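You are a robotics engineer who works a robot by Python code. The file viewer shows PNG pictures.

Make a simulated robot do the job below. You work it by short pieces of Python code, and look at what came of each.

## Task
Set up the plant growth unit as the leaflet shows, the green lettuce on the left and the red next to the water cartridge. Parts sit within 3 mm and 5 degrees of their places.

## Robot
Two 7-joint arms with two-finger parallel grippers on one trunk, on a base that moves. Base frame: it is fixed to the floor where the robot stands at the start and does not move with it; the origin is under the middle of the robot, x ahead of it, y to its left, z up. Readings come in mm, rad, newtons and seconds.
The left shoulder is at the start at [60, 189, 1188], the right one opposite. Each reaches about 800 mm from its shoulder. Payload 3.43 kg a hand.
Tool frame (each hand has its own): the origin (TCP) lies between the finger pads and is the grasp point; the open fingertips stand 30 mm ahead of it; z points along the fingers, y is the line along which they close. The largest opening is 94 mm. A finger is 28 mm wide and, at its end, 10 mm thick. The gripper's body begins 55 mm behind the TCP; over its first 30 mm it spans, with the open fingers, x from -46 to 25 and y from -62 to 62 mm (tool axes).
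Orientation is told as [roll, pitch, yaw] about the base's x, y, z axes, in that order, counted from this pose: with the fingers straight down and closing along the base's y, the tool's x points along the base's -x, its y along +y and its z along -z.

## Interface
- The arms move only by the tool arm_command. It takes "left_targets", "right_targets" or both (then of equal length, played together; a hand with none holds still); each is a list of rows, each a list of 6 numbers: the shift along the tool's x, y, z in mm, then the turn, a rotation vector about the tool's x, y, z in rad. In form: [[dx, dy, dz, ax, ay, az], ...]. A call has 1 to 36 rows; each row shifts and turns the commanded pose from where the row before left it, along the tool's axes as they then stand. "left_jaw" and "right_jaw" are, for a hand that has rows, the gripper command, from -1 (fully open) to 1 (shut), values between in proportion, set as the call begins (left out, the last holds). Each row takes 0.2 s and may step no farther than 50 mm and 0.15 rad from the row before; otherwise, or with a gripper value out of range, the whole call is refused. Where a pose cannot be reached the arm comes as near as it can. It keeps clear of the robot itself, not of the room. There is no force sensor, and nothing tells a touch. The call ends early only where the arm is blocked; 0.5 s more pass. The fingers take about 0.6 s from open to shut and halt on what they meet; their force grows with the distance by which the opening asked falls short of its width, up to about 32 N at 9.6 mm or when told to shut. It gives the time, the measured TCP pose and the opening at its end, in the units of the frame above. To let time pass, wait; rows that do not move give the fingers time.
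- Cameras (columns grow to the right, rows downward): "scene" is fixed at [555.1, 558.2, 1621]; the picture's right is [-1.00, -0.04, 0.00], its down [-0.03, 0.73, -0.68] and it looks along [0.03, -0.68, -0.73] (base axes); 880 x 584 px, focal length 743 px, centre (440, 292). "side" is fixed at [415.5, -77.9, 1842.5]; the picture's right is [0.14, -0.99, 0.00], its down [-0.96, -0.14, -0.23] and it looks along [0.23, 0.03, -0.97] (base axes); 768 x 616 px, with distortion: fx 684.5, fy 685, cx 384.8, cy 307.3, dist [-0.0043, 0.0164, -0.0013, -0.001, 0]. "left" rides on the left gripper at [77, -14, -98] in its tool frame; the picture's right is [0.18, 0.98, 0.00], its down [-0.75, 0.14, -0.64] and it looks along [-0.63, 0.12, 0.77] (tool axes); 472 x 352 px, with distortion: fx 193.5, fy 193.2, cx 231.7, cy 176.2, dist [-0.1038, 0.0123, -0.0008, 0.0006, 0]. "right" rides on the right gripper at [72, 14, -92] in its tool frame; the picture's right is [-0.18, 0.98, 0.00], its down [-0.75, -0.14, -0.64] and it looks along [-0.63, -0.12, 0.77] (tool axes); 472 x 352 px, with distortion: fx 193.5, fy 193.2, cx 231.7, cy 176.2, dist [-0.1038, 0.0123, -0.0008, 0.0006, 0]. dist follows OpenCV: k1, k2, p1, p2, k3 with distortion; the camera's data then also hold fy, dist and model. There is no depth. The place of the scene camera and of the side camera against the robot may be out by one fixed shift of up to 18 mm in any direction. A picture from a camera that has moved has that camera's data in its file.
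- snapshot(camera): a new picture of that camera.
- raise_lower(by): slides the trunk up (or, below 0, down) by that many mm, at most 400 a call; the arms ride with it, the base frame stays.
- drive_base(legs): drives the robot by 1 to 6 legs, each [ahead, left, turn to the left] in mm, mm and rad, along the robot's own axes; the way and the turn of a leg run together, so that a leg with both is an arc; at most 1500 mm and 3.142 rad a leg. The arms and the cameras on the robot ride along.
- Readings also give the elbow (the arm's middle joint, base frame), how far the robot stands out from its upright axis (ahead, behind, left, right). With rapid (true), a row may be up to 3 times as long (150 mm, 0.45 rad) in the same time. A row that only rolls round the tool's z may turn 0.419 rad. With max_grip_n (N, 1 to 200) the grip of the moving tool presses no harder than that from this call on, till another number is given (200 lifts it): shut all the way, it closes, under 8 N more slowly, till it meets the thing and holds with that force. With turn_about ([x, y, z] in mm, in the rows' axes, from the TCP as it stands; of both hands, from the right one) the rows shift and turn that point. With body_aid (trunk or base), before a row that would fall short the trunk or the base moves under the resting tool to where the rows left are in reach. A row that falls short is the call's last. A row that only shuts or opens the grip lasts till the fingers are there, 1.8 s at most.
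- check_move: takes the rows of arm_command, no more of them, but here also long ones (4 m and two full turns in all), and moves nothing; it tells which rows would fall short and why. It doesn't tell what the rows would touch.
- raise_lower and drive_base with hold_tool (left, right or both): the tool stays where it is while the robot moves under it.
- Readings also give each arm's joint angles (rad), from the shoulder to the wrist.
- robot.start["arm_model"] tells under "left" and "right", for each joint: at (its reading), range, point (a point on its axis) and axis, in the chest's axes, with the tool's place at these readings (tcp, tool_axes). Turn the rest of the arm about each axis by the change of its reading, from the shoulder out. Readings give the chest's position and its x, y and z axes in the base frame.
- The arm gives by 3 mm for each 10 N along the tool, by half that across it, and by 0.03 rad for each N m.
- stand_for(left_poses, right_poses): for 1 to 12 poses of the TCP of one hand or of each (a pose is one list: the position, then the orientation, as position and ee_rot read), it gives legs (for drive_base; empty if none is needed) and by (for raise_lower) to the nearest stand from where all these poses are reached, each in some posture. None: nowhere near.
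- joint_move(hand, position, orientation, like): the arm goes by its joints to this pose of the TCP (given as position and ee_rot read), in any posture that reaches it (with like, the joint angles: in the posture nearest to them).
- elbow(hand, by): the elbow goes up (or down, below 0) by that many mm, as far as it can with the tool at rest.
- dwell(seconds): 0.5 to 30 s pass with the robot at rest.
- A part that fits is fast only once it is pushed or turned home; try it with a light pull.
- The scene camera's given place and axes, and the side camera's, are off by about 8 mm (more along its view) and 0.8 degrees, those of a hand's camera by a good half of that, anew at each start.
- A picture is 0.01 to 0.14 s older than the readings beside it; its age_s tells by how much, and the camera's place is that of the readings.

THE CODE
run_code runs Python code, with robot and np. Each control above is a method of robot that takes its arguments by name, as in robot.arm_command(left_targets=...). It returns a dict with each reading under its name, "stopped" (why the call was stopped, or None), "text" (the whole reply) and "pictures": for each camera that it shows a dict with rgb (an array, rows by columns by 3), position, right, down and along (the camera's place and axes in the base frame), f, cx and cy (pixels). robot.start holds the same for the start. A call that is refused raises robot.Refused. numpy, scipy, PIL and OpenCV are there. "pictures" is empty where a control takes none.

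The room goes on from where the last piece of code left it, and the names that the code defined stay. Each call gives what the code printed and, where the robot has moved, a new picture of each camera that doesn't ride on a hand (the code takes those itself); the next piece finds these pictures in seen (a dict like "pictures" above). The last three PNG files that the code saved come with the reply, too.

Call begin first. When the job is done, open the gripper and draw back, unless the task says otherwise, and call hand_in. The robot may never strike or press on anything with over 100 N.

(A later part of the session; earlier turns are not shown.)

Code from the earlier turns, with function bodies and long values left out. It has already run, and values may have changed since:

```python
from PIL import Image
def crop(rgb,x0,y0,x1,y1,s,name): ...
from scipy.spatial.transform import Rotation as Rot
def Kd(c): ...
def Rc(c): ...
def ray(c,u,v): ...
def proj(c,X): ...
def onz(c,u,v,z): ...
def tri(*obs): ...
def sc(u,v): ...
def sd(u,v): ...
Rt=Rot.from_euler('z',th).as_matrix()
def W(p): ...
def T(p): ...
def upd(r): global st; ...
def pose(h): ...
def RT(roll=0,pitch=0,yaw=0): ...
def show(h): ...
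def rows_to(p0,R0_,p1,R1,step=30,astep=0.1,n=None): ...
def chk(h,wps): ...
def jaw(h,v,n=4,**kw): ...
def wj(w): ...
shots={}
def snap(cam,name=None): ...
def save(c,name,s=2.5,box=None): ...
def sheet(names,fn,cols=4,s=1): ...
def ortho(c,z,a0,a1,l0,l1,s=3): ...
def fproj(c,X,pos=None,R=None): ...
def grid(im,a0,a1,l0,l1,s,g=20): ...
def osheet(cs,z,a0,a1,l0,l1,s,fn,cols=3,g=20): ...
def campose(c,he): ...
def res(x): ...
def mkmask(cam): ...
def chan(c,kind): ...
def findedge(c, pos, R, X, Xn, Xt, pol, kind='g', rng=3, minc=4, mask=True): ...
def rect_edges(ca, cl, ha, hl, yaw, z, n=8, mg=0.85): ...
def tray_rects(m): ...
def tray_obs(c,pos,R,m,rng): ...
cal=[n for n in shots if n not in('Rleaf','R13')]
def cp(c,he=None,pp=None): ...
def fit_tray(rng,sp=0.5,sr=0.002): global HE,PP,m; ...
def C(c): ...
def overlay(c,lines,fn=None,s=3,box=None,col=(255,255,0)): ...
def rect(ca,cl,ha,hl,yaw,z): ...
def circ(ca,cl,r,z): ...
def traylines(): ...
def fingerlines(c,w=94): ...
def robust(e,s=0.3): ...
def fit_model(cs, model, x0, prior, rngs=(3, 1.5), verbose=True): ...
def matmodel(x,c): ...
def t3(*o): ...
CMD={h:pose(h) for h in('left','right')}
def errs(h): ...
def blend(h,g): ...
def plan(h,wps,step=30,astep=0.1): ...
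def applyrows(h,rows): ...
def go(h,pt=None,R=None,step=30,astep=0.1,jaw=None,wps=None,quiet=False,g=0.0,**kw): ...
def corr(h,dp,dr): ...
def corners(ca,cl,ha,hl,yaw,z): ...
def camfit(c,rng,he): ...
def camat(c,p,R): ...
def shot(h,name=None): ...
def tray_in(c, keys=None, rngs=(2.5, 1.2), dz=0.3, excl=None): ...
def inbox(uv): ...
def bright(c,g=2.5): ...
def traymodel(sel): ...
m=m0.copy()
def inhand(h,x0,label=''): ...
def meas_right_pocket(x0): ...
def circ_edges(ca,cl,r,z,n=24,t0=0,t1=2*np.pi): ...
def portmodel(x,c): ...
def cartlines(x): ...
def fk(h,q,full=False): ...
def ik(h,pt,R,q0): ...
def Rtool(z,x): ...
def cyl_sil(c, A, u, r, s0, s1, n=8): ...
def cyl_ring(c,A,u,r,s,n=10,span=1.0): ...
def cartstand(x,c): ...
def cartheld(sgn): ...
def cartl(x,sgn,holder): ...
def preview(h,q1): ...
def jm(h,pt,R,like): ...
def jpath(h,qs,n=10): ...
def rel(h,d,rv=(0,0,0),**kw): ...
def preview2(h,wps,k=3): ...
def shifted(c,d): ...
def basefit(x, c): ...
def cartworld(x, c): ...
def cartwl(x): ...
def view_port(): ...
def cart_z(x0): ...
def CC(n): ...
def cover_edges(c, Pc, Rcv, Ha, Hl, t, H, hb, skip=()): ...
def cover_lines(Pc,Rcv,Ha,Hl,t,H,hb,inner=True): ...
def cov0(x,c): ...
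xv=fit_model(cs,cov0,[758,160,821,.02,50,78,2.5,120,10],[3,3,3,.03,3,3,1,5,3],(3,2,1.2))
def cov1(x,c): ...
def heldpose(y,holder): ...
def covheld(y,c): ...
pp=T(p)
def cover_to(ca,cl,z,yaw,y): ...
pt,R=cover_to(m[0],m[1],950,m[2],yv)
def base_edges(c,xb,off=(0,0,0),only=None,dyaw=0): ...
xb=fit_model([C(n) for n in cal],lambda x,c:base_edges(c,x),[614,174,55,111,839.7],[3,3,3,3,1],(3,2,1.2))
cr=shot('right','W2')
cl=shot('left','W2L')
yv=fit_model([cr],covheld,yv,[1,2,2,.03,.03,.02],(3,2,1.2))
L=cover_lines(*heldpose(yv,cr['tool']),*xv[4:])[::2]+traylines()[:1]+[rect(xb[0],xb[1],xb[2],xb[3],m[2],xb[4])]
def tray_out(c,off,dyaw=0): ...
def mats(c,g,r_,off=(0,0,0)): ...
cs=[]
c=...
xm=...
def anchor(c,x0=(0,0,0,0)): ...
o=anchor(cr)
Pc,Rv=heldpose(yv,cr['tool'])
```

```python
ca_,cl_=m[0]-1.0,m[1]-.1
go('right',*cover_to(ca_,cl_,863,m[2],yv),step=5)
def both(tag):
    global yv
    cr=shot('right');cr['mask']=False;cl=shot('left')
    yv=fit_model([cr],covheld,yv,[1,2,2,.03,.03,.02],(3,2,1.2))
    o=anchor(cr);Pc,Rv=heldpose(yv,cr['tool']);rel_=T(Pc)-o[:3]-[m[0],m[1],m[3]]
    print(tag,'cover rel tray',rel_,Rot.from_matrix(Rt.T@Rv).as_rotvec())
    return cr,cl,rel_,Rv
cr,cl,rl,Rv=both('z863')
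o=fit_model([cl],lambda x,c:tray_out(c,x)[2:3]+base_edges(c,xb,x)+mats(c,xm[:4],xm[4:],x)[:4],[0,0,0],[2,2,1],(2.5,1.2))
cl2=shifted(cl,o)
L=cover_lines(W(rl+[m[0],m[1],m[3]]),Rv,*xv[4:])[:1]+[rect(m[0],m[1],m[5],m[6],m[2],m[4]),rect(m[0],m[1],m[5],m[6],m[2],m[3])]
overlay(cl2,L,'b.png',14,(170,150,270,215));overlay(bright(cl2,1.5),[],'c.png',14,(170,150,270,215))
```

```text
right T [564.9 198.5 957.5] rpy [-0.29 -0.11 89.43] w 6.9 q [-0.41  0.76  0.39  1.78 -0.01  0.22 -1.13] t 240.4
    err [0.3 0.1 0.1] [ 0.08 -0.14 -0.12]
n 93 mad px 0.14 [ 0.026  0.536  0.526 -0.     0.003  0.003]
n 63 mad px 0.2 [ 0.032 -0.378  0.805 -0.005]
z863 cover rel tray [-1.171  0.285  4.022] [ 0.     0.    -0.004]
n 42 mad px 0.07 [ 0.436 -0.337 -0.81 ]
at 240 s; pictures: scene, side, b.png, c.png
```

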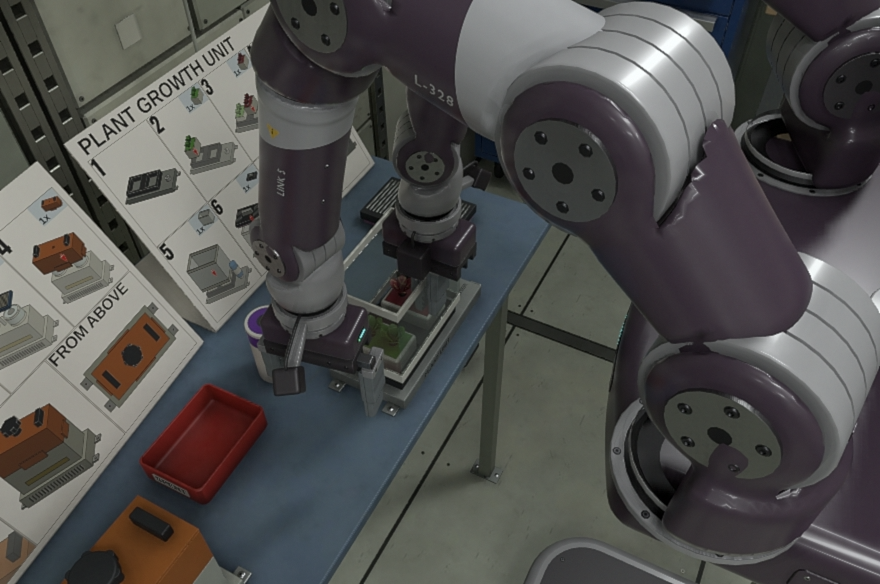

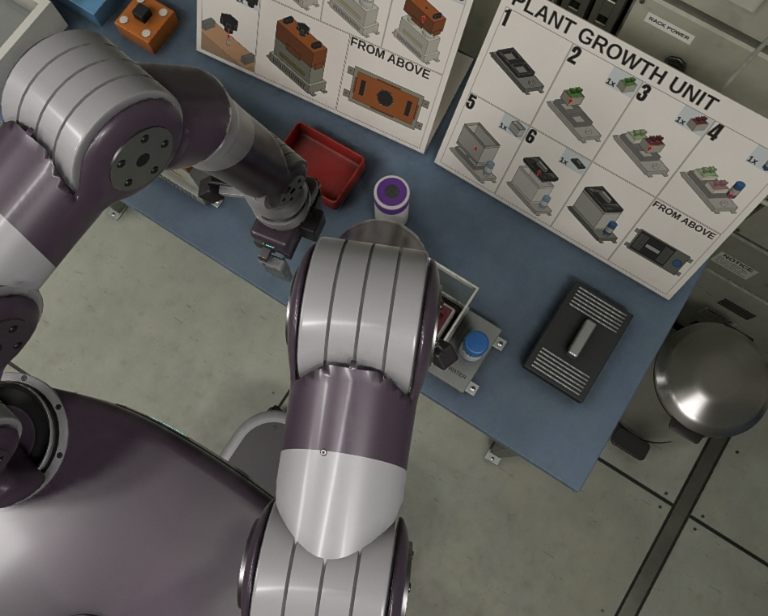

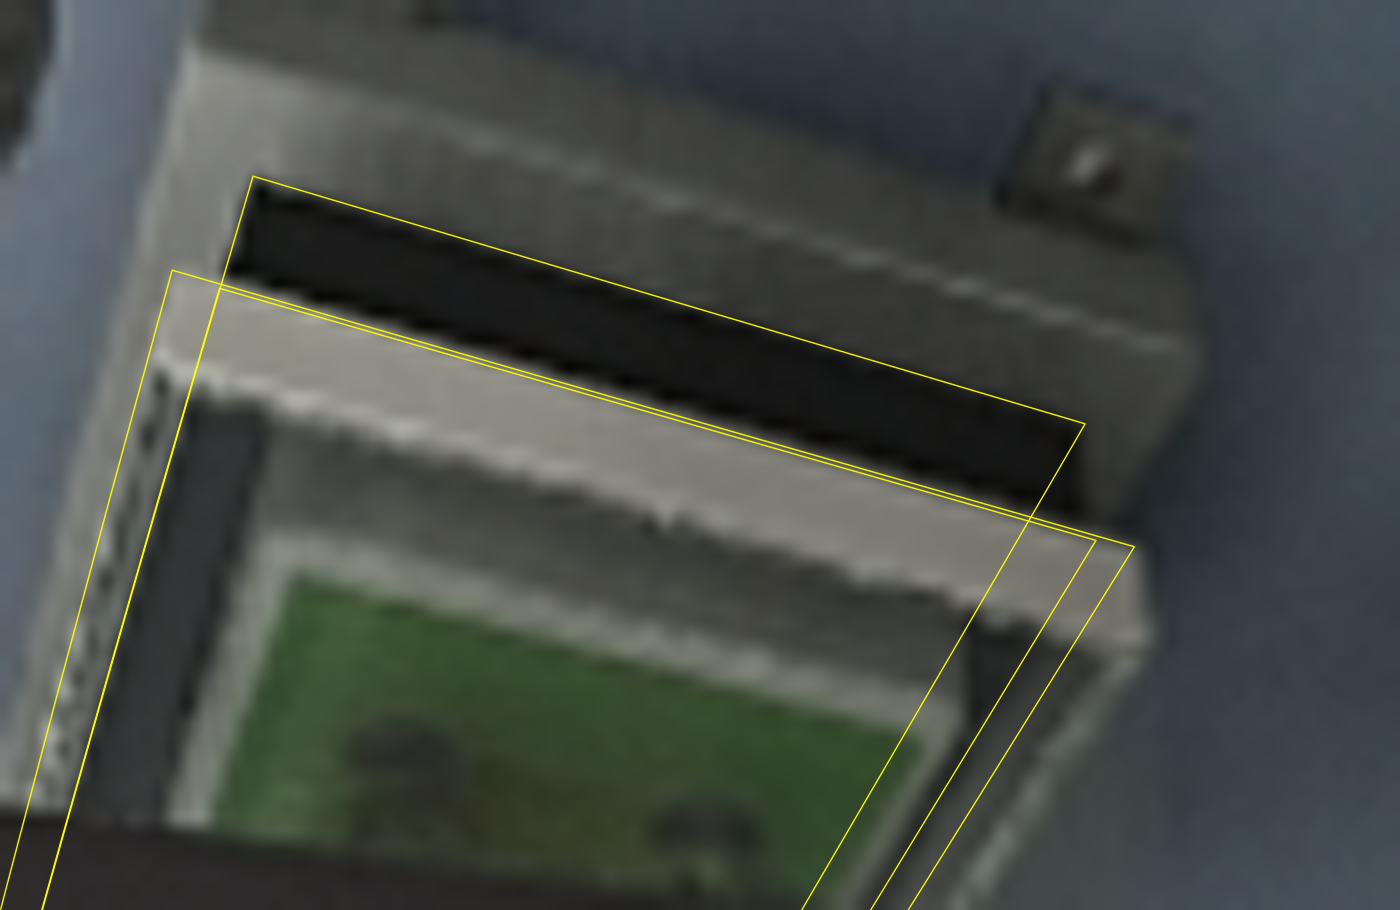

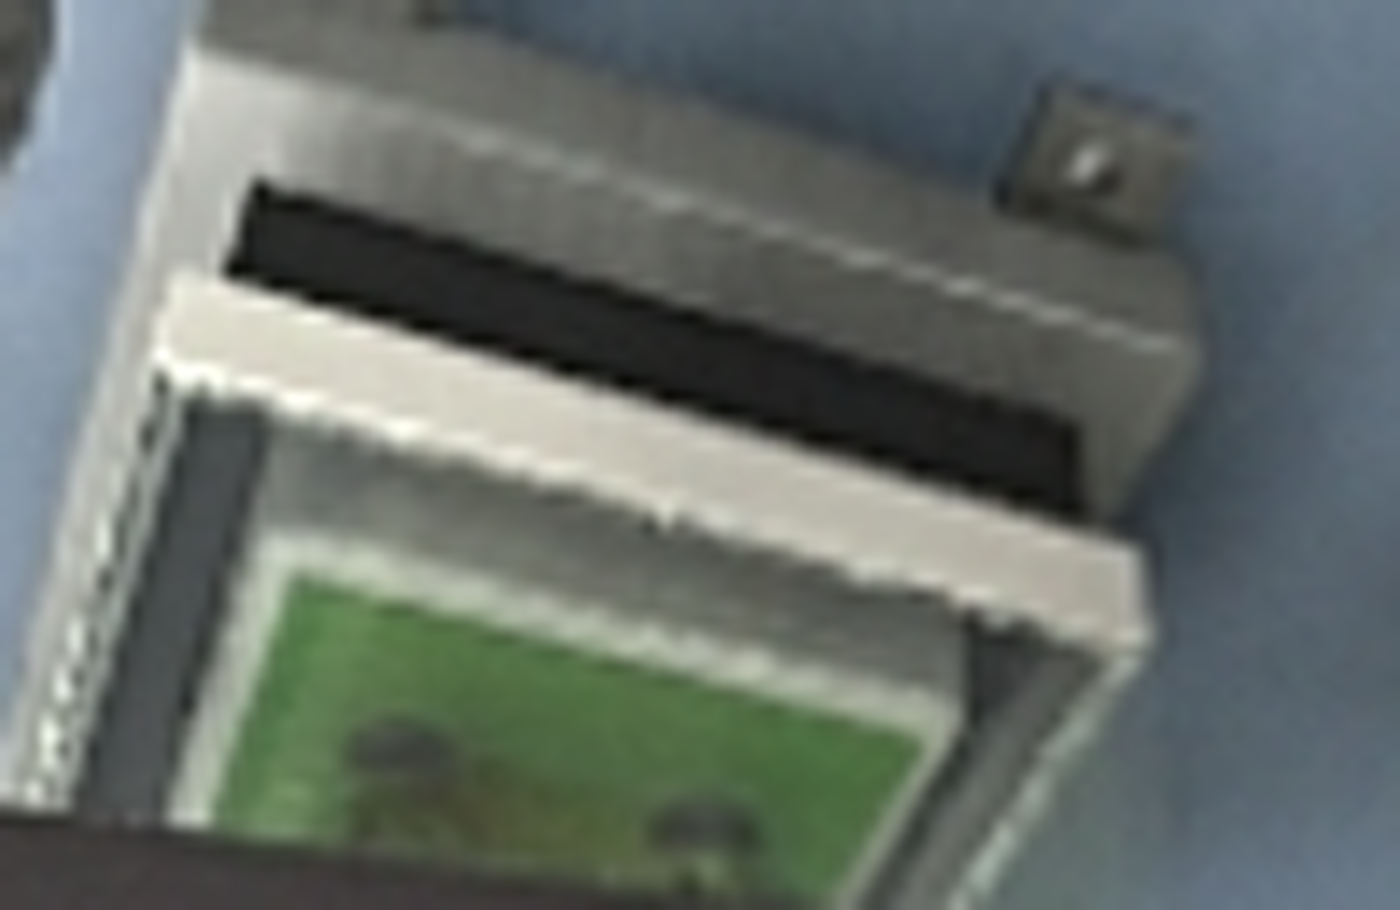

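```python
ca_+=0.7;cl_-=.2
y0=yv.copy()
for z in(861,858,855,851):
    go('right',*cover_to(ca_,cl_,z,m[2],y0),step=4)
    cr,cl,rl,Rv=both('z%d'%z)
    if rl[2]-(z-m[3])>1.0 : print('touch?');break
overlay(bright(cl,1.5),[],'c.png',10,(160,140,280,220))
```

```text
right T [565.9 198.7 955.2] rpy [-0.29 -0.11 89.43] w 6.9 q [-0.41  0.76  0.39  1.77 -0.01  0.22 -1.13] t 241.0
    err [ 0.4  0.5 -0.1] [ 0.09 -0.14 -0.08]
n 95 mad px 0.16 [ 0.117  0.562  0.48  -0.     0.002  0.003]
n 63 mad px 0.21 [-0.104 -0.734  0.279 -0.006]
z861 cover rel tray [-0.049  0.443  2.506] [ 0.    -0.001 -0.005]
right T [564.4 197.8 952.2] rpy [-0.29 -0.11 89.43] w 6.9 q [-0.41  0.77  0.39  1.77 -0.01  0.21 -1.13] t 241.4
    err [-1.  -0.4 -0.1] [ 0.09 -0.14 -0.08]
n 90 mad px 0.14 [-0.227  0.444  1.928  0.     0.001  0.003]
n 63 mad px 0.2 [ 0.226 -0.204  0.292 -0.002]
z858 cover rel tray [-0.621 -0.15   0.995] [ 0.001 -0.002 -0.006]
touch?
at 241 s; pictures: scene, side, c.png
```

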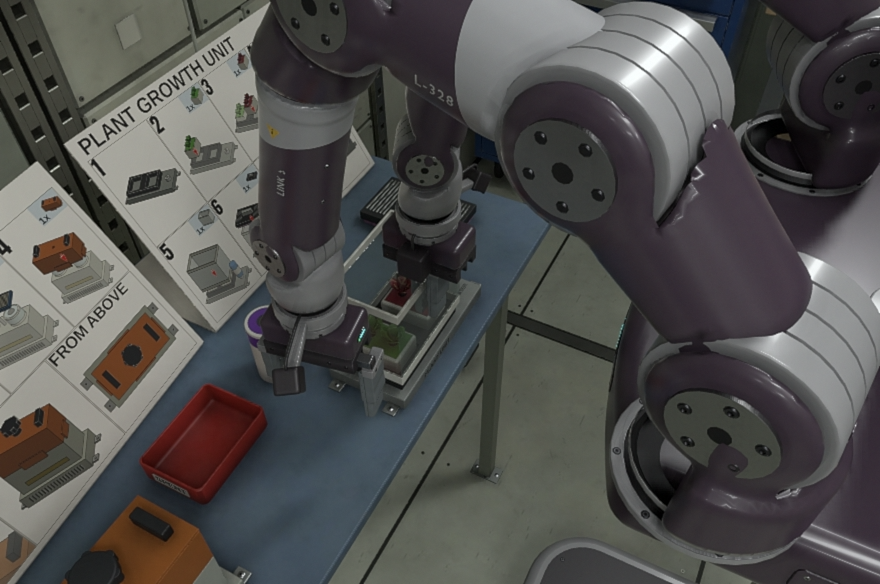

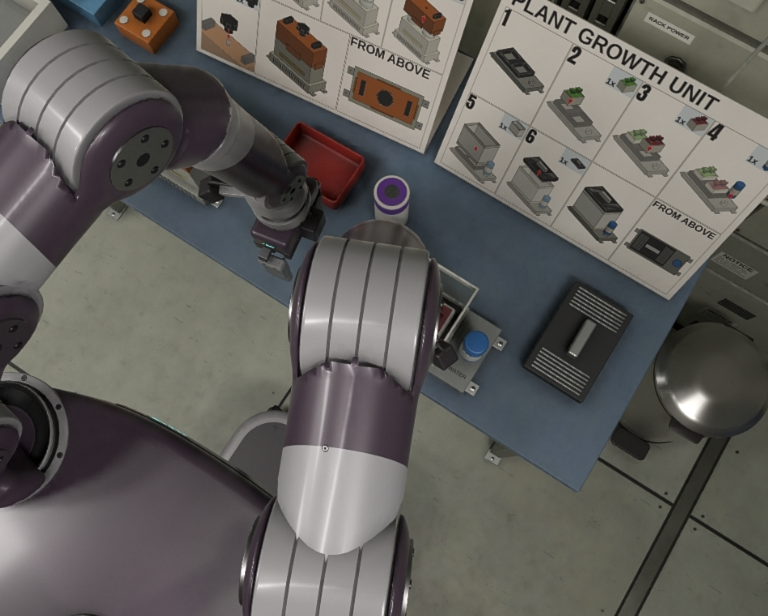

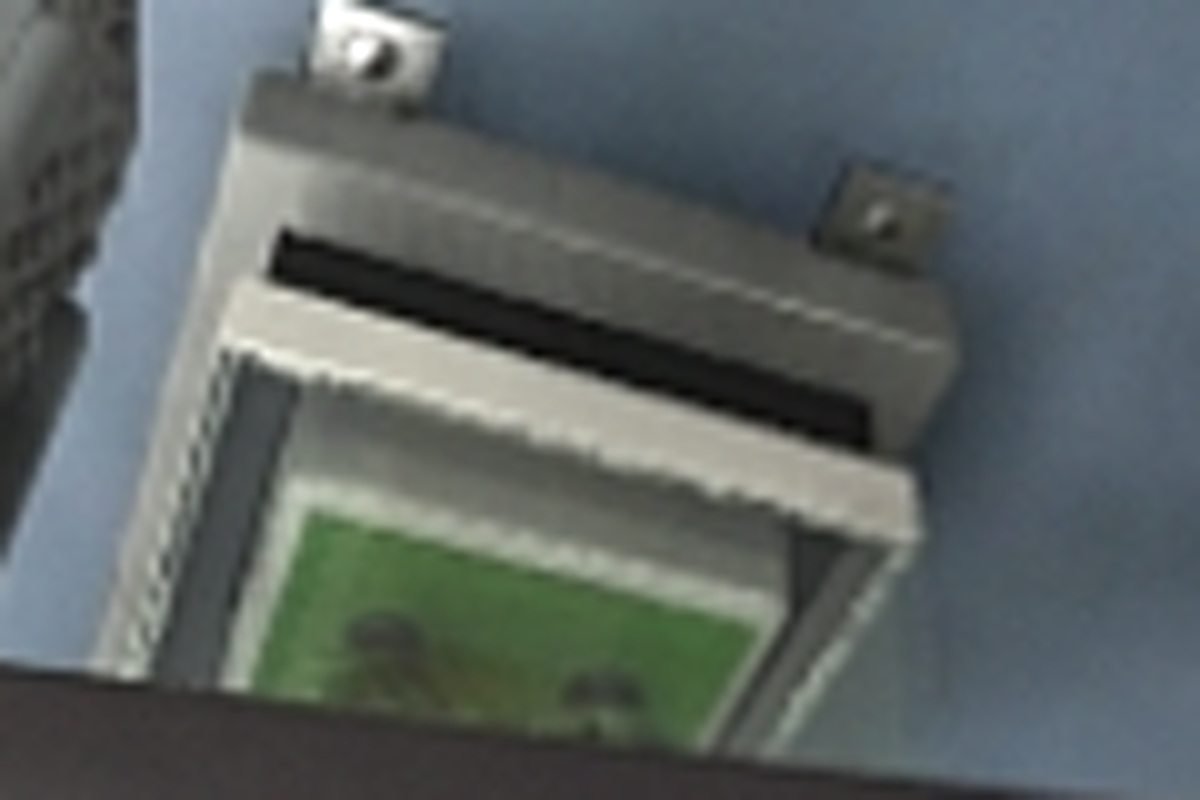

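```python
prev=cr;ims=[overlay(bright(cl,1.5),[],None,5,(160,140,280,220))]
for z in(855,852):
    go('right',*cover_to(ca_+.3,cl_,z,m[2],y0),step=4)
    yv=y0.copy();cr,cl,rl,Rv=both('z%d'%z)
    ims.append(overlay(bright(cl,1.5),[],None,5,(160,140,280,220)))
    if errs('right')[0][2]>2.5 : print('touch?');break
Image.fromarray(np.hstack(ims)).save('c.png')
r0=shots['W2']['rgb'][:220,:330].mean(2);r1=cr['rgb'][:220,:330].mean(2)
Image.fromarray(np.stack([r0,r1,r1],-1).astype(np.uint8)).resize((330*4,220*4),Image.BICUBIC).save('a.png')
```

```text
right T [565.6 199.3 947.8] rpy [-0.23 -0.11 89.43] w 6.9 q [-0.41  0.78  0.39  1.76 -0.01  0.2  -1.13] t 242.0
    err [-0.1  1.1 -1.5] [ 0.09 -0.09 -0.08]
n 83 mad px 0.17 [-0.233  0.44   1.96   0.001  0.001  0.003]
n 63 mad px 0.22 [ 0.135 -0.111  1.57  -0.002]
z855 cover rel tray [-0.215 -0.194 -3.24 ] [ 0.001 -0.002 -0.005]
right T [565.1 199.  945.5] rpy [-0.23  0.   89.43] w 6.9 q [-0.41  0.79  0.39  1.75 -0.02  0.2  -1.13] t 242.5
    err [-0.7  0.8 -0.8] [-0.02 -0.08 -0.08]
n 84 mad px 0.11 [-0.216  0.424  1.917  0.     0.001  0.003]
n 64 mad px 0.17 [ 0.364 -0.968  1.941  0.   ]
z852 cover rel tray [-0.45   0.632 -6.665] [ 0.001 -0.002 -0.005]
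at 243 s; pictures: scene, side, c.png, a.png
```

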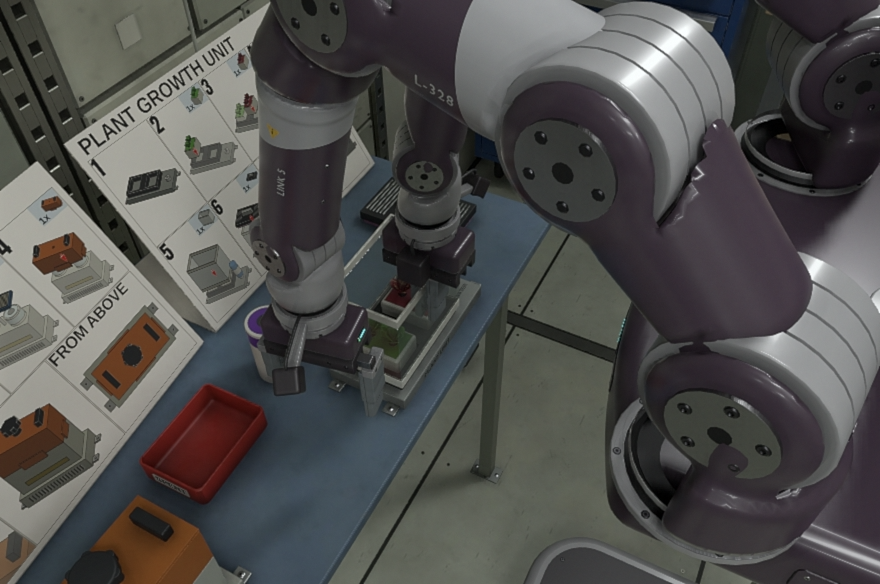

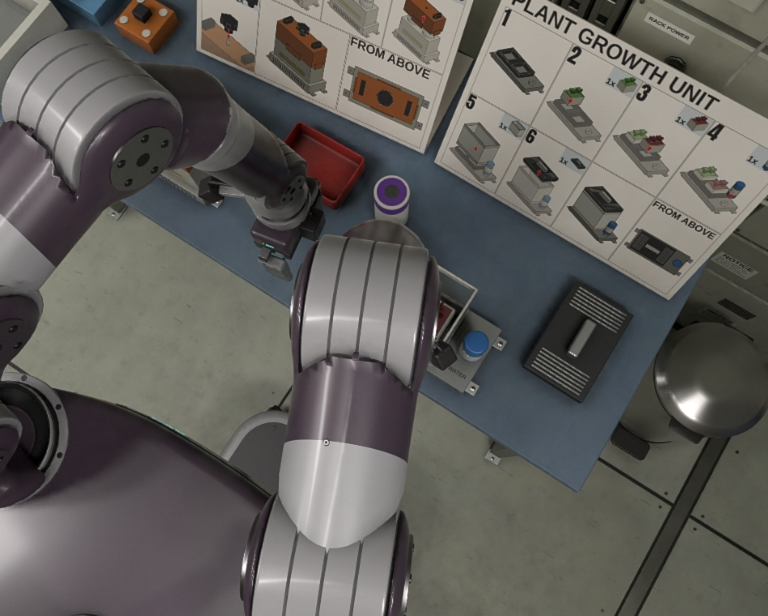

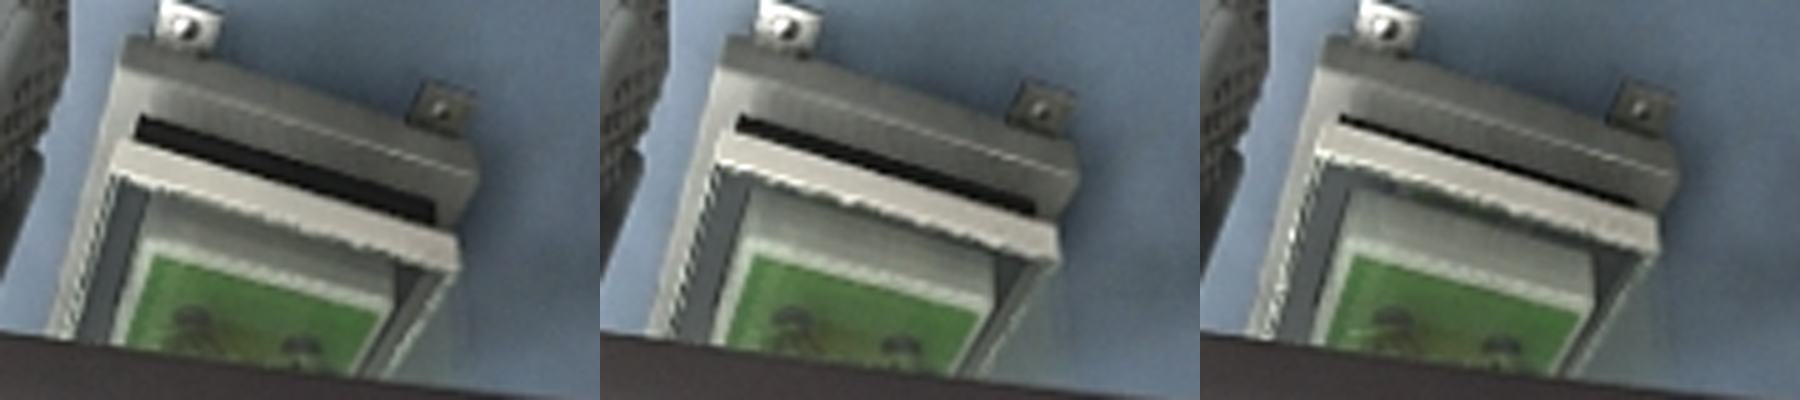

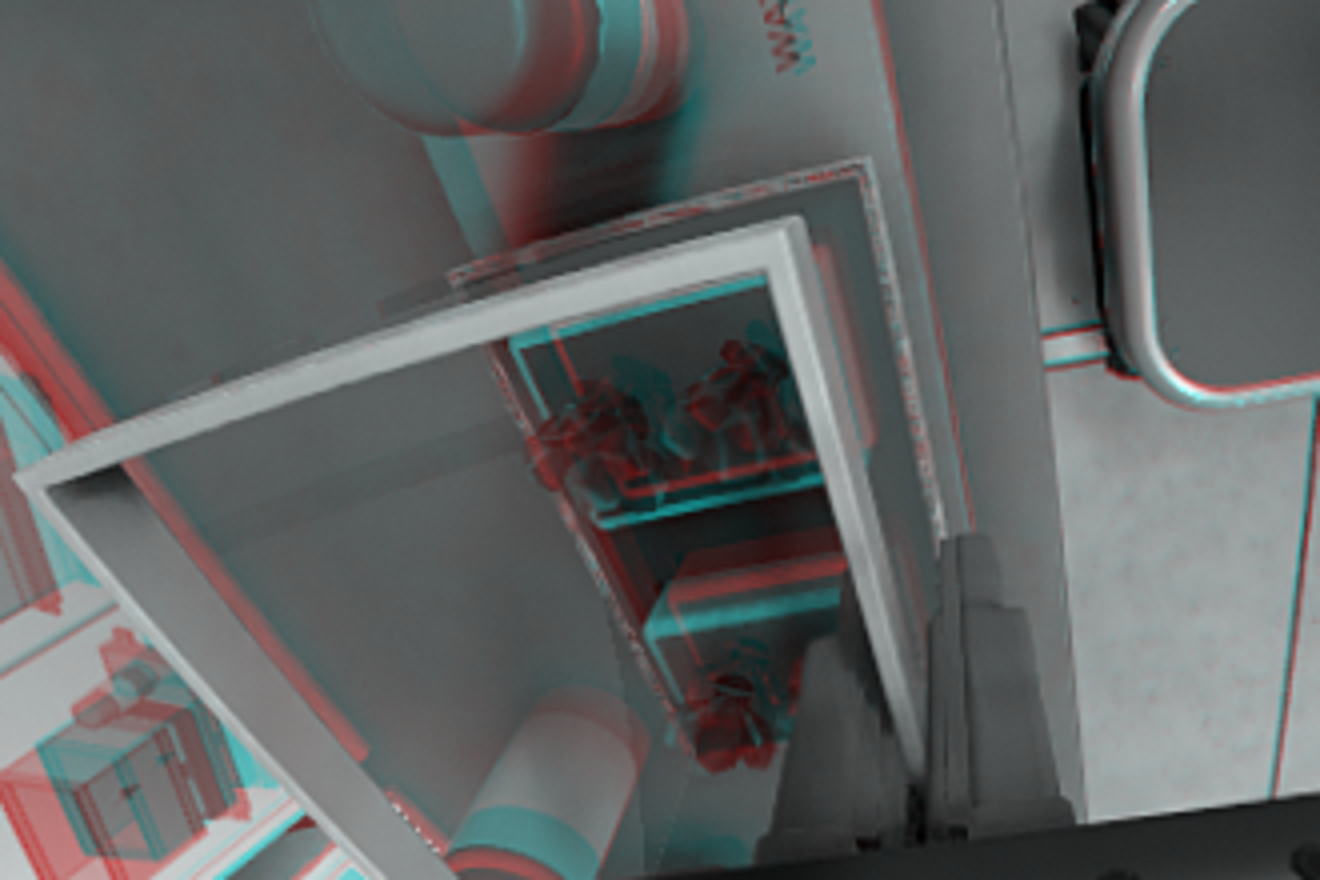

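```python
ims=[]
for z in(846,842,840,838,836):
    go('right',*cover_to(ca_+.3,cl_,z,m[2],y0),step=4)
    yv=y0.copy();cr,cl,rl,Rv=both('z%d'%z)
    ims.append(overlay(bright(cl,1.5),[],None,4,(170,140,270,220)))
    if errs('right')[0][2]>2.5 : print('touch?');break
Image.fromarray(np.hstack(ims)).save('c.png')
```

```text
right T [566.6 198.3 940.5] rpy [-0.23 -0.11 89.43] w 6.9 q [-0.41  0.8   0.4   1.74 -0.01  0.19 -1.13] t 243.5
    err [0.9 0.1 0.2] [ 0.09 -0.09 -0.08]
n 86 mad px 0.11 [-0.052  0.495  1.201  0.     0.002  0.003]
n 57 mad px 0.23 [-0.142 -0.516  1.028 -0.002]
z846 cover rel tray [  0.084   0.216 -12.54 ] [ 0.    -0.    -0.005]
right T [566.6 198.7 935.7] rpy [-0.06 -0.17 89.66] w 6.9 q [-0.41  0.82  0.4   1.74 -0.01  0.19 -1.14] t 244.0
    err [ 0.9  0.5 -0.6] [0.15 0.09 0.14]
n 83 mad px 0.12 [-0.242  0.386  1.935  0.     0.002  0.004]
n 56 mad px 0.15 [-0.291 -0.519  1.631 -0.001]
z842 cover rel tray [  0.079   0.181 -16.389] [ 0.001 -0.001 -0.004]
right T [566.3 198.9 934.7] rpy [-0.17 -0.17 89.55] w 6.9 q [-0.41  0.82  0.4   1.73 -0.01  0.18 -1.13] t 244.4
    err [0.6 0.7 0.4] [ 0.15 -0.03  0.03]
n 62 mad px 0.1 [-0.243  0.378  1.902  0.001  0.002  0.005]
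n 57 mad px 0.17 [-0.223 -0.949  0.266 -0.002]
z840 cover rel tray [  0.026   0.676 -17.049] [ 0.001 -0.001 -0.003]
right T [566.6 198.8 934.5] rpy [-0.17 -0.17 89.55] w 6.9 q [-0.41  0.82  0.4   1.73 -0.01  0.19 -1.14] t 244.8
    err [0.9 0.6 2.2] [ 0.15 -0.03  0.03]
n 72 mad px 0.11 [-0.239  0.417  1.954  0.002  0.002  0.005]
n 58 mad px 0.22 [-0.316 -0.91  -1.462 -0.001]
z838 cover rel tray [  0.079   0.772 -17.292] [ 0.002 -0.    -0.004]
right T [566.6 198.8 934.4] rpy [-0.17 -0.23 89.55] w 6.9 q [-0.41  0.82  0.4   1.73 -0.    0.19 -1.15] t 245.2
    err [0.9 0.6 4.1] [ 0.21 -0.03  0.03]
n 60 mad px 0.09 [-0.238  0.381  1.988  0.001  0.003  0.005]
n 58 mad px 0.21 [-0.44  -0.977 -3.447 -0.002]
z836 cover rel tray [  0.156   0.742 -17.297] [ 0.002  0.    -0.004]
touch?
at 245 s; pictures: scene, side, c.png
```

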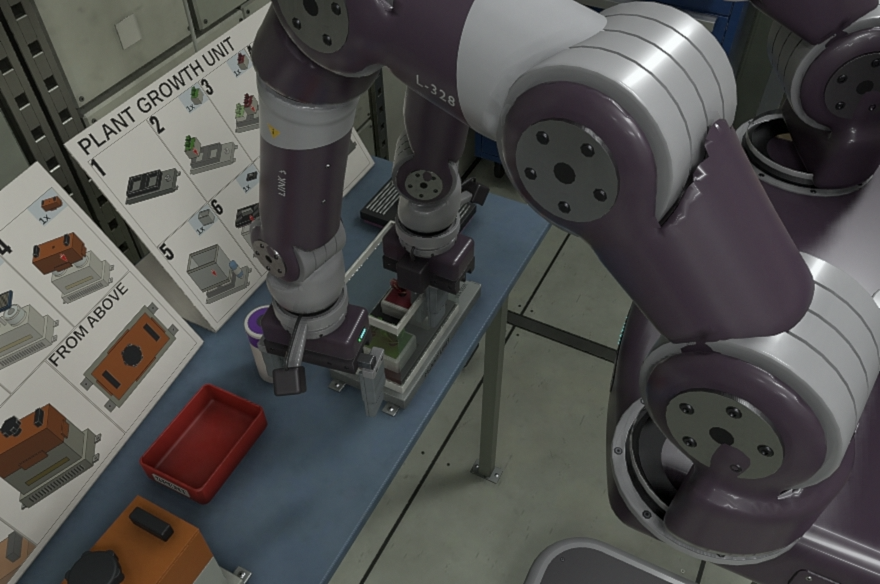

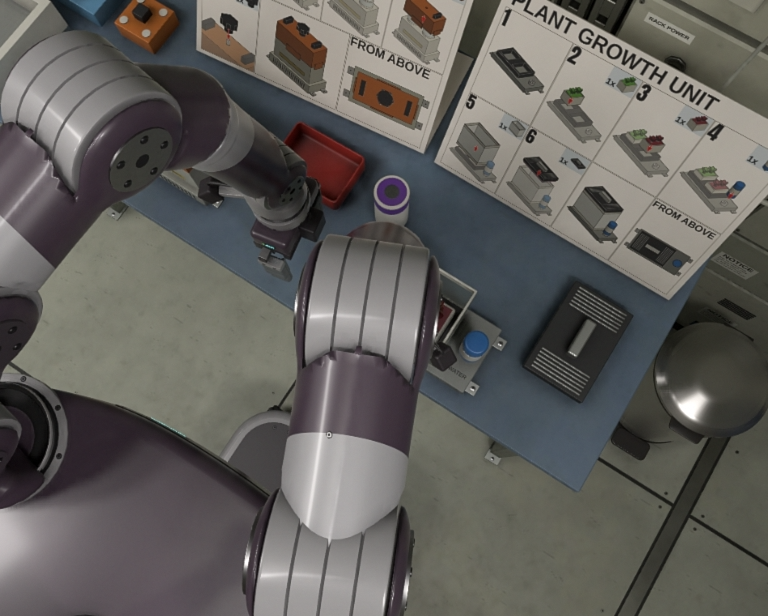

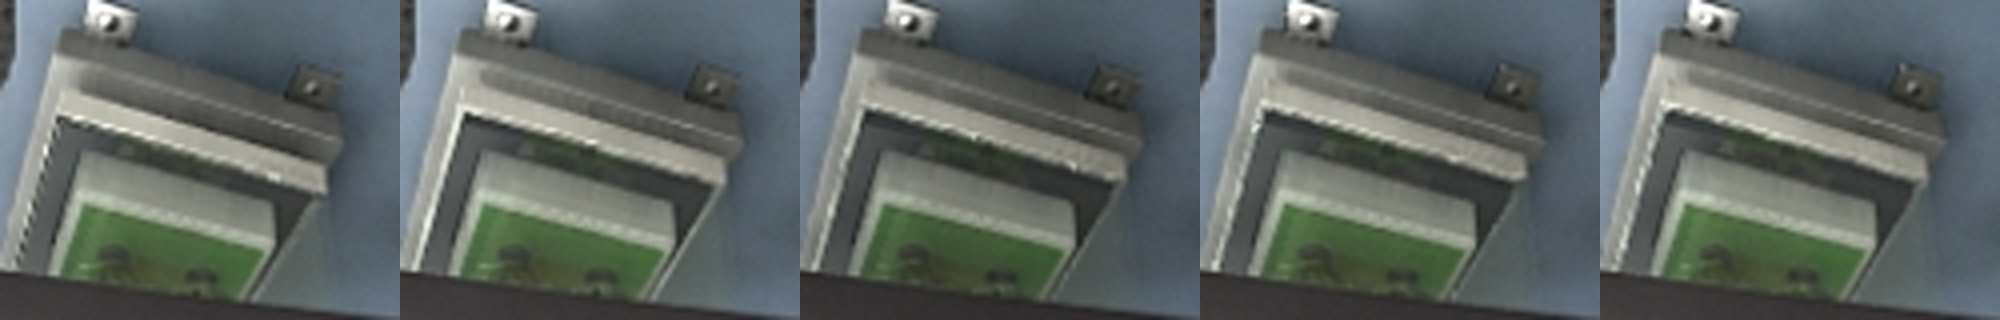

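```python
go('right',*cover_to(ca_+.5,cl_+.3,840,m[2],y0),step=4)
jaw('right',wj(22),4)
p=T(CMD['right'][0])
go('right',wps=[((p[0],p[1],1000),None),((p[0],p[1],1060),None)],step=14)
shot('right','X1')
go('left',(590,400,1040),RT(0,0,-80));shot('left','X1L')
jaw('right',-1,3)
for n,p,R in [('X2',(640,190,1060),RT(0,0,0)),('D1',(700,-40,1000),RT(0,0,0)),('D2',(680,-40,930),RT(0,0,0)),('D3',(712,-50,960),RT(0,0,80)),('D4',(712,-30,1000),RT(0,0,-60))]:
    if n=='D1': go('right',(660,0,1060),R)
    if n=='D3': go('right',(700,-40,980))
    go('right',p,R,astep=.13,g=.3);shot('right',n)
sheet(['X1','X2','D1','D2','D3','D4'],'a.png',3,1.35)
osheet([C(n) for n in ['D1','D2','D3','D4']],842,620,810,-115,35,3.1,'b.png',4,10)
```

```text
right T [566.4 199.  934.4] rpy [-0.17 -0.23 89.55] w 6.9 q [-0.41  0.82  0.4   1.73 -0.01  0.19 -1.14] t 245.8
    err [0.5 0.5 0.1] [ 0.21 -0.03  0.03]
right T [566.1 201.1 933.9] rpy [-0.17 -0.23 89.55] w 22.1 q [-0.41  0.82  0.4   1.73  0.    0.19 -1.14] t 247.4
right T [ 566.3  199.7 1059.1] rpy [-0.11 -0.23 89.55] w 22.1 q [-0.41  0.5   0.3   1.89  0.    0.44 -1.14] t 250.4
    err [ 0.4  1.2 -0.9] [0.21 0.03 0.03]
left T [ 589.5  399.1 1042.6] rpy [  0.29  -0.06 -79.94] w 93.8 q [-0.09  0.52  0.34  1.88  0.    0.39 -1.32] t 251.5
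    err [-0.5 -0.9  2.6] [-0.01 -0.29  0.06]
right T [ 565.8  200.  1058.9] rpy [-0.23  0.06 89.49] w 94.0 q [-0.42  0.5   0.3   1.89 -0.01  0.44 -1.13] t 252.6
right T [ 640.8  191.2 1057.8] rpy [-0.    0.17  0.05] w 94.0 q [-0.32  0.67  0.23  1.62  0.    0.62  0.33] t 255.8
    err [ 0.8  1.2 -2.2] [-0.    0.17  0.05]
right T [ 660.8    1.  1060.4] rpy [0.11 0.29 0.11] w 94.0 q [ 0.12  0.66  0.25  1.61  0.    0.63 -0.12] t 257.7
    err [0.8 1.  0.4] [0.11 0.29 0.11]
right T [699.9 -38.4 997.2] rpy [0.11 0.17 0.22] w 94.0 q [ 0.2   0.92  0.22  1.36  0.    0.64 -0.19] t 258.9
    err [-0.1  1.6 -2.8] [0.11 0.17 0.22]
right T [680.7 -39.9 930.3] rpy [0.11 0.06 0.22] w 94.0 q [ 0.21  1.02  0.29  1.35  0.    0.48 -0.2 ] t 260.0
    err [0.7 0.1 0.3] [0.11 0.06 0.22]
right T [700.  -39.4 980.7] rpy [0.   0.06 0.22] w 94.0 q [ 0.2   0.95  0.24  1.34  0.    0.61 -0.2 ] t 260.7
    err [-0.   0.6  0.7] [-0.03  0.04  0.15]
right T [712.8 -49.1 960. ] rpy [-0.   -0.11 80.32] w 94.0 q [ 0.22  1.04  0.23  1.23 -0.    0.64 -1.61] t 263.3
    err [0.8 0.9 0. ] [ 0.11 -0.02  0.32]
right T [711.7 -31.4 999.9] rpy [ -0.11  -0.17 -60.11] w 94.0 q [ 0.18  0.92  0.25  1.28 -0.    0.68  0.88] t 268.2
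    err [-0.3 -1.4 -0.1] [-0.21  0.01 -0.11]
at 268 s; pictures: scene, side, a.png, b.png
```

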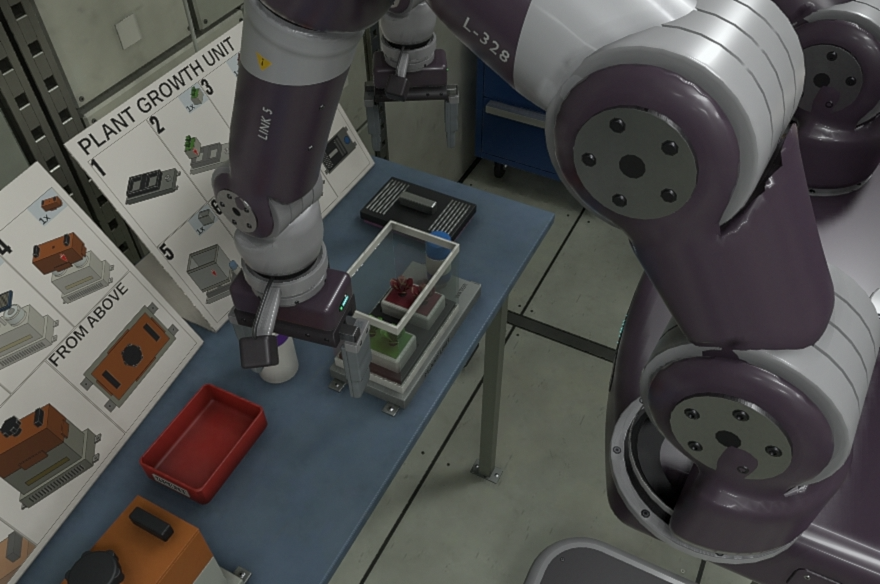

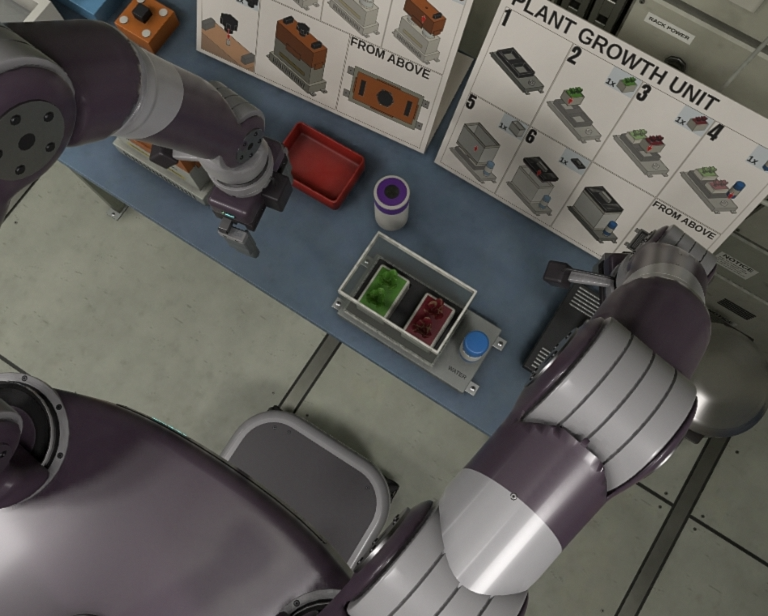

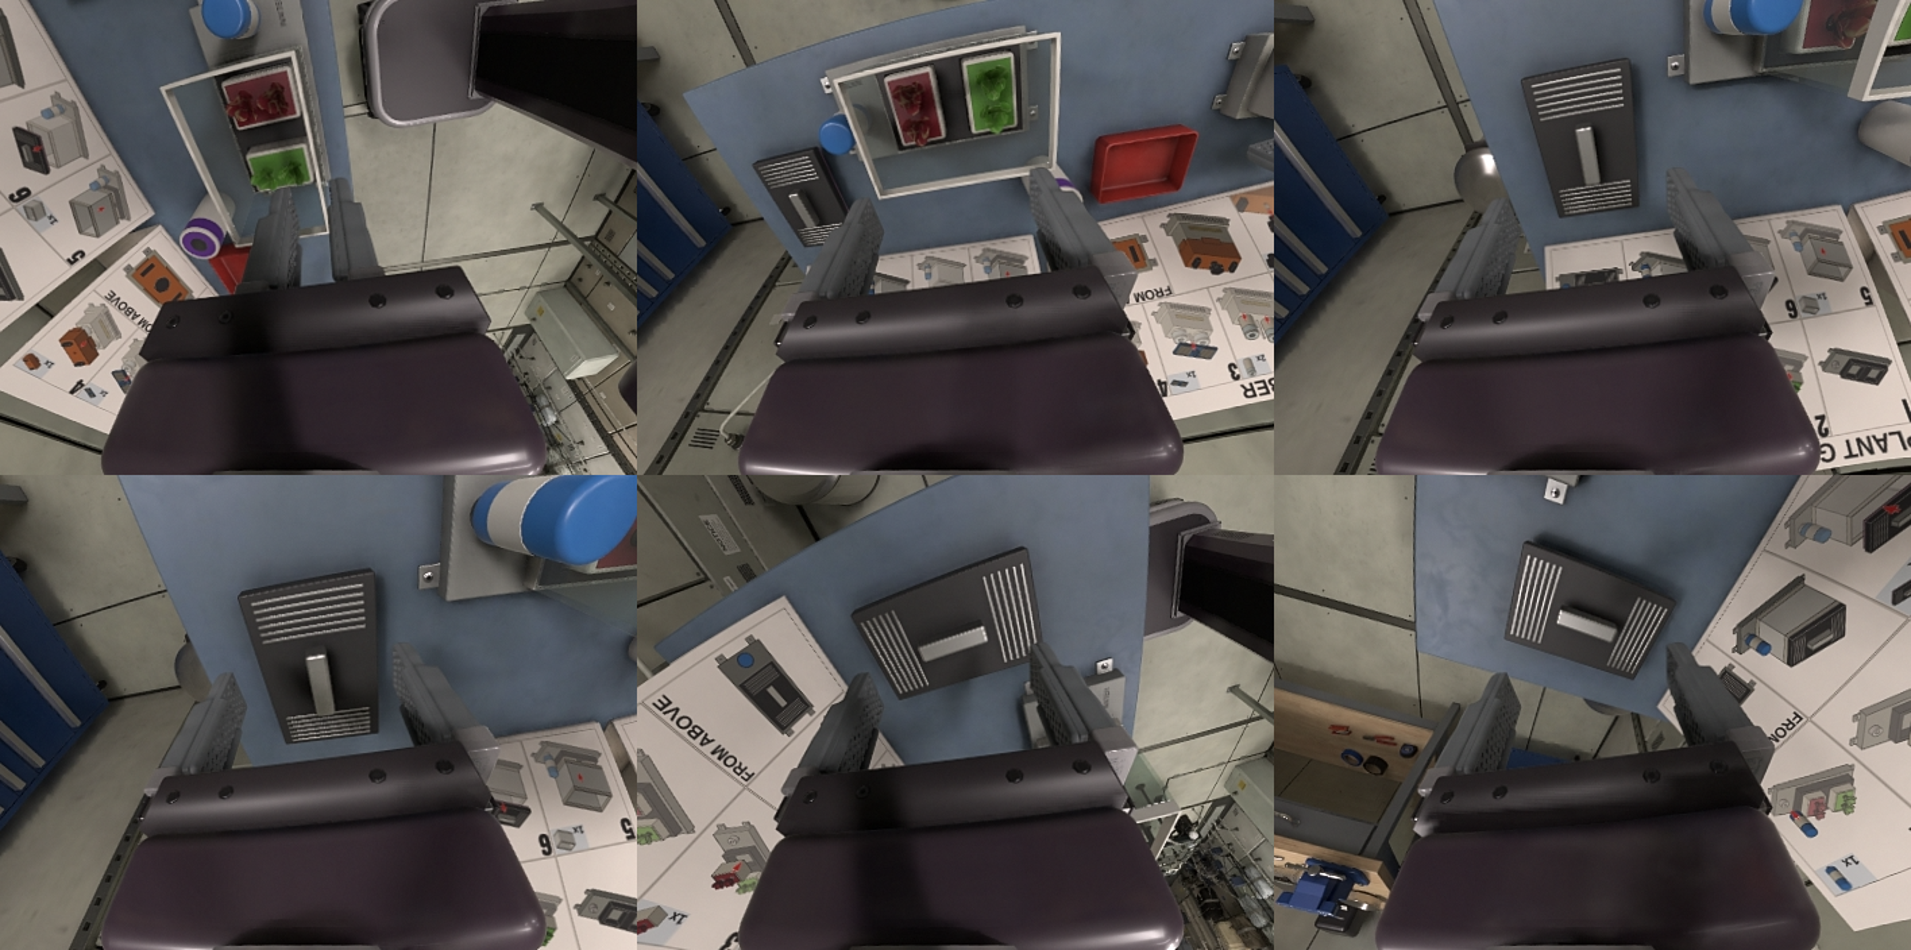

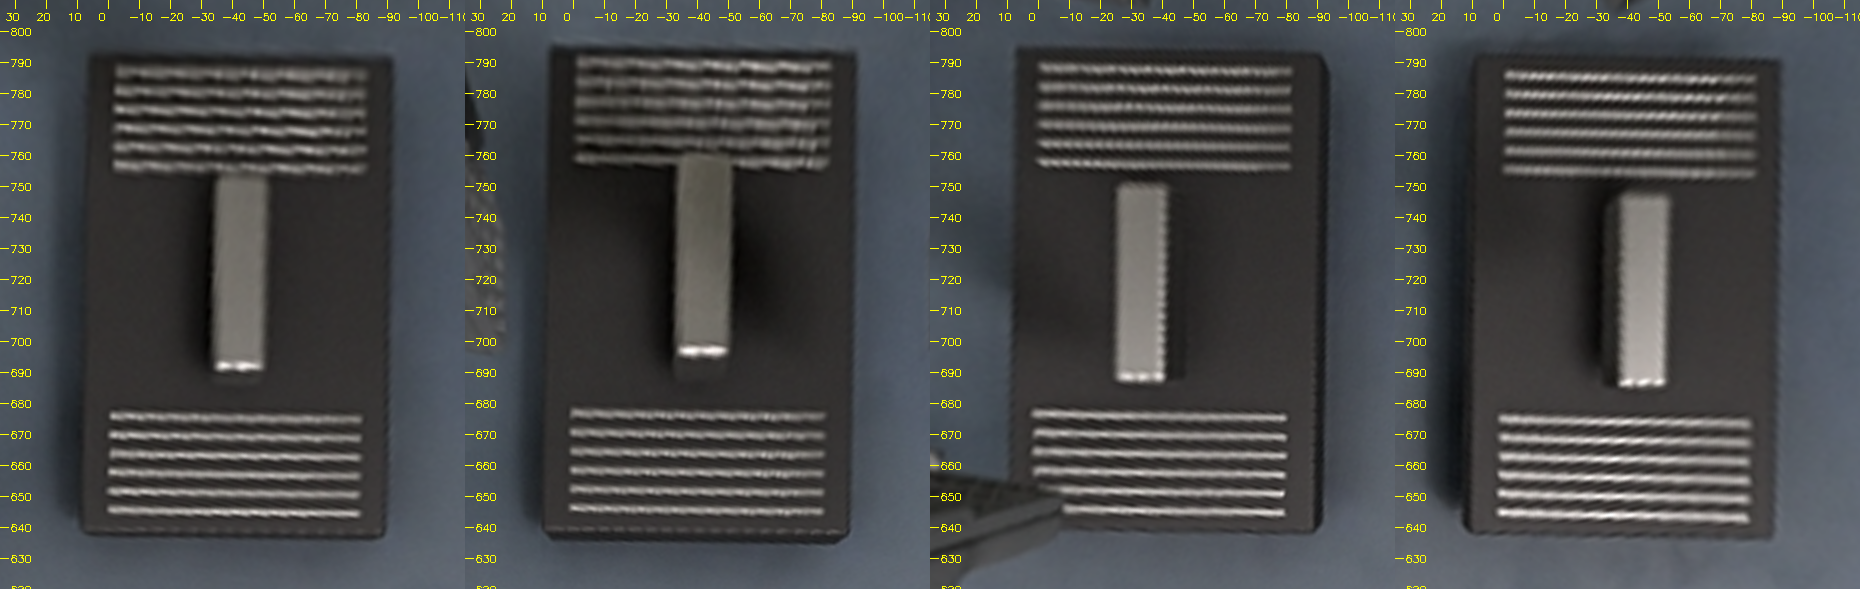

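```python
def box_edges(c,Pc,Rv,ha,hl,z,pol,kind,minc,occl=None,n=14,mg=.88):
    out=[];s=np.linspace(-mg,mg,n);v=(c['position']-Pc)@Rv
    for nx,ny in((1,0),(-1,0),(0,1),(0,-1)):
        nn=np.array([nx,ny,0.]);tt=np.array([abs(ny),abs(nx),0.]);hw=ha if nx else hl;ht=hl if nx else ha
        X=Pc+(hw*nn+s[:,None]*ht*tt+[0,0,z])@Rv.T;f=(v@nn-hw)/(v[2]-z)
        ok=occl is None or (occl and f<0.02) or (not occl and f>0.1)
        out.append((X,X+Rv@nn,X+Rv@tt,pol,kind,minc if ok else None))
    return out
def lid_edges(c,Pc,Rv,d):
    # Pc centre of top; d: ha,hl, handle ha, hl, hz, thickness
    return box_edges(c,Pc,Rv,d[0],d[1],0,1,'b',10,True)+box_edges(c,Pc,Rv,d[0],d[1],-d[5],1,'b',10,False)+box_edges(c,Pc,Rv,d[2],d[3],d[4],-1,'g',20,None,8,.7)
def lid0(x,c): return lid_edges(c,W(x[:3]),Rt@Rot.from_euler('z',x[3]).as_matrix(),x[4:])
cs=[C(n) for n in['D1','D2','D3','D4','R13']]
xd=fit_model(cs,lid0,[716,-40.5,842,-.015,77.5,49.5,30,8,19,12],[3,3,3,.03,2,2,2,2,4,4],(3,2,1.2))
def lid_lines(Pc,Rv,d):
    q=np.array([[1,1],[1,-1],[-1,-1],[-1,1],[1,1]])
    return [Pc+np.c_[q*h,np.full(5,z)]@Rv.T for h,z in((d[:2],0),(d[:2],-d[5]),(d[2:4],d[4]))]
L=lid_lines(W(xd[:3]),Rt@Rot.from_euler('z',xd[3]).as_matrix(),xd[4:])
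Image.fromarray(np.hstack([overlay(bright(cs[i],1.5),L,None,5,(140,40,330,210)) for i in(1,2)])).save('a.png')
def cov2(x,c): return cover_edges(c,W(x[:3]),Rt@Rot.from_rotvec(x[3:6]).as_matrix(),*xv[4:],skip=[(0,i) for i in range(4)])
cs=[]
for n in['X1','X2']:
    c=CC(n);c['mask']=False;o=anchor(c);cs.append(shifted(c,o[:3]))
xcv=fit_model(cs,cov2,[614,199,840,0,0,-.004],[3,3,3,.002,.002,.02],(3,2,1.2))
overlay(C('L6'),[],'b.png',12,(60,85,130,200))
```

```text
n 338 mad px 0.3 [716.183 -40.583 839.852  -0.015  78.79   50.327  29.952   8.068  18.28   10.133]
n 113 mad px 0.09 [-0.498 -1.22   1.094 -0.   ]
n 128 mad px 0.12 [ 0.566 -1.116  1.019 -0.   ]
n 172 mad px 0.19 [614.61  199.242 839.494  -0.001  -0.003  -0.005]
at 268 s; pictures: a.png, b.png
```

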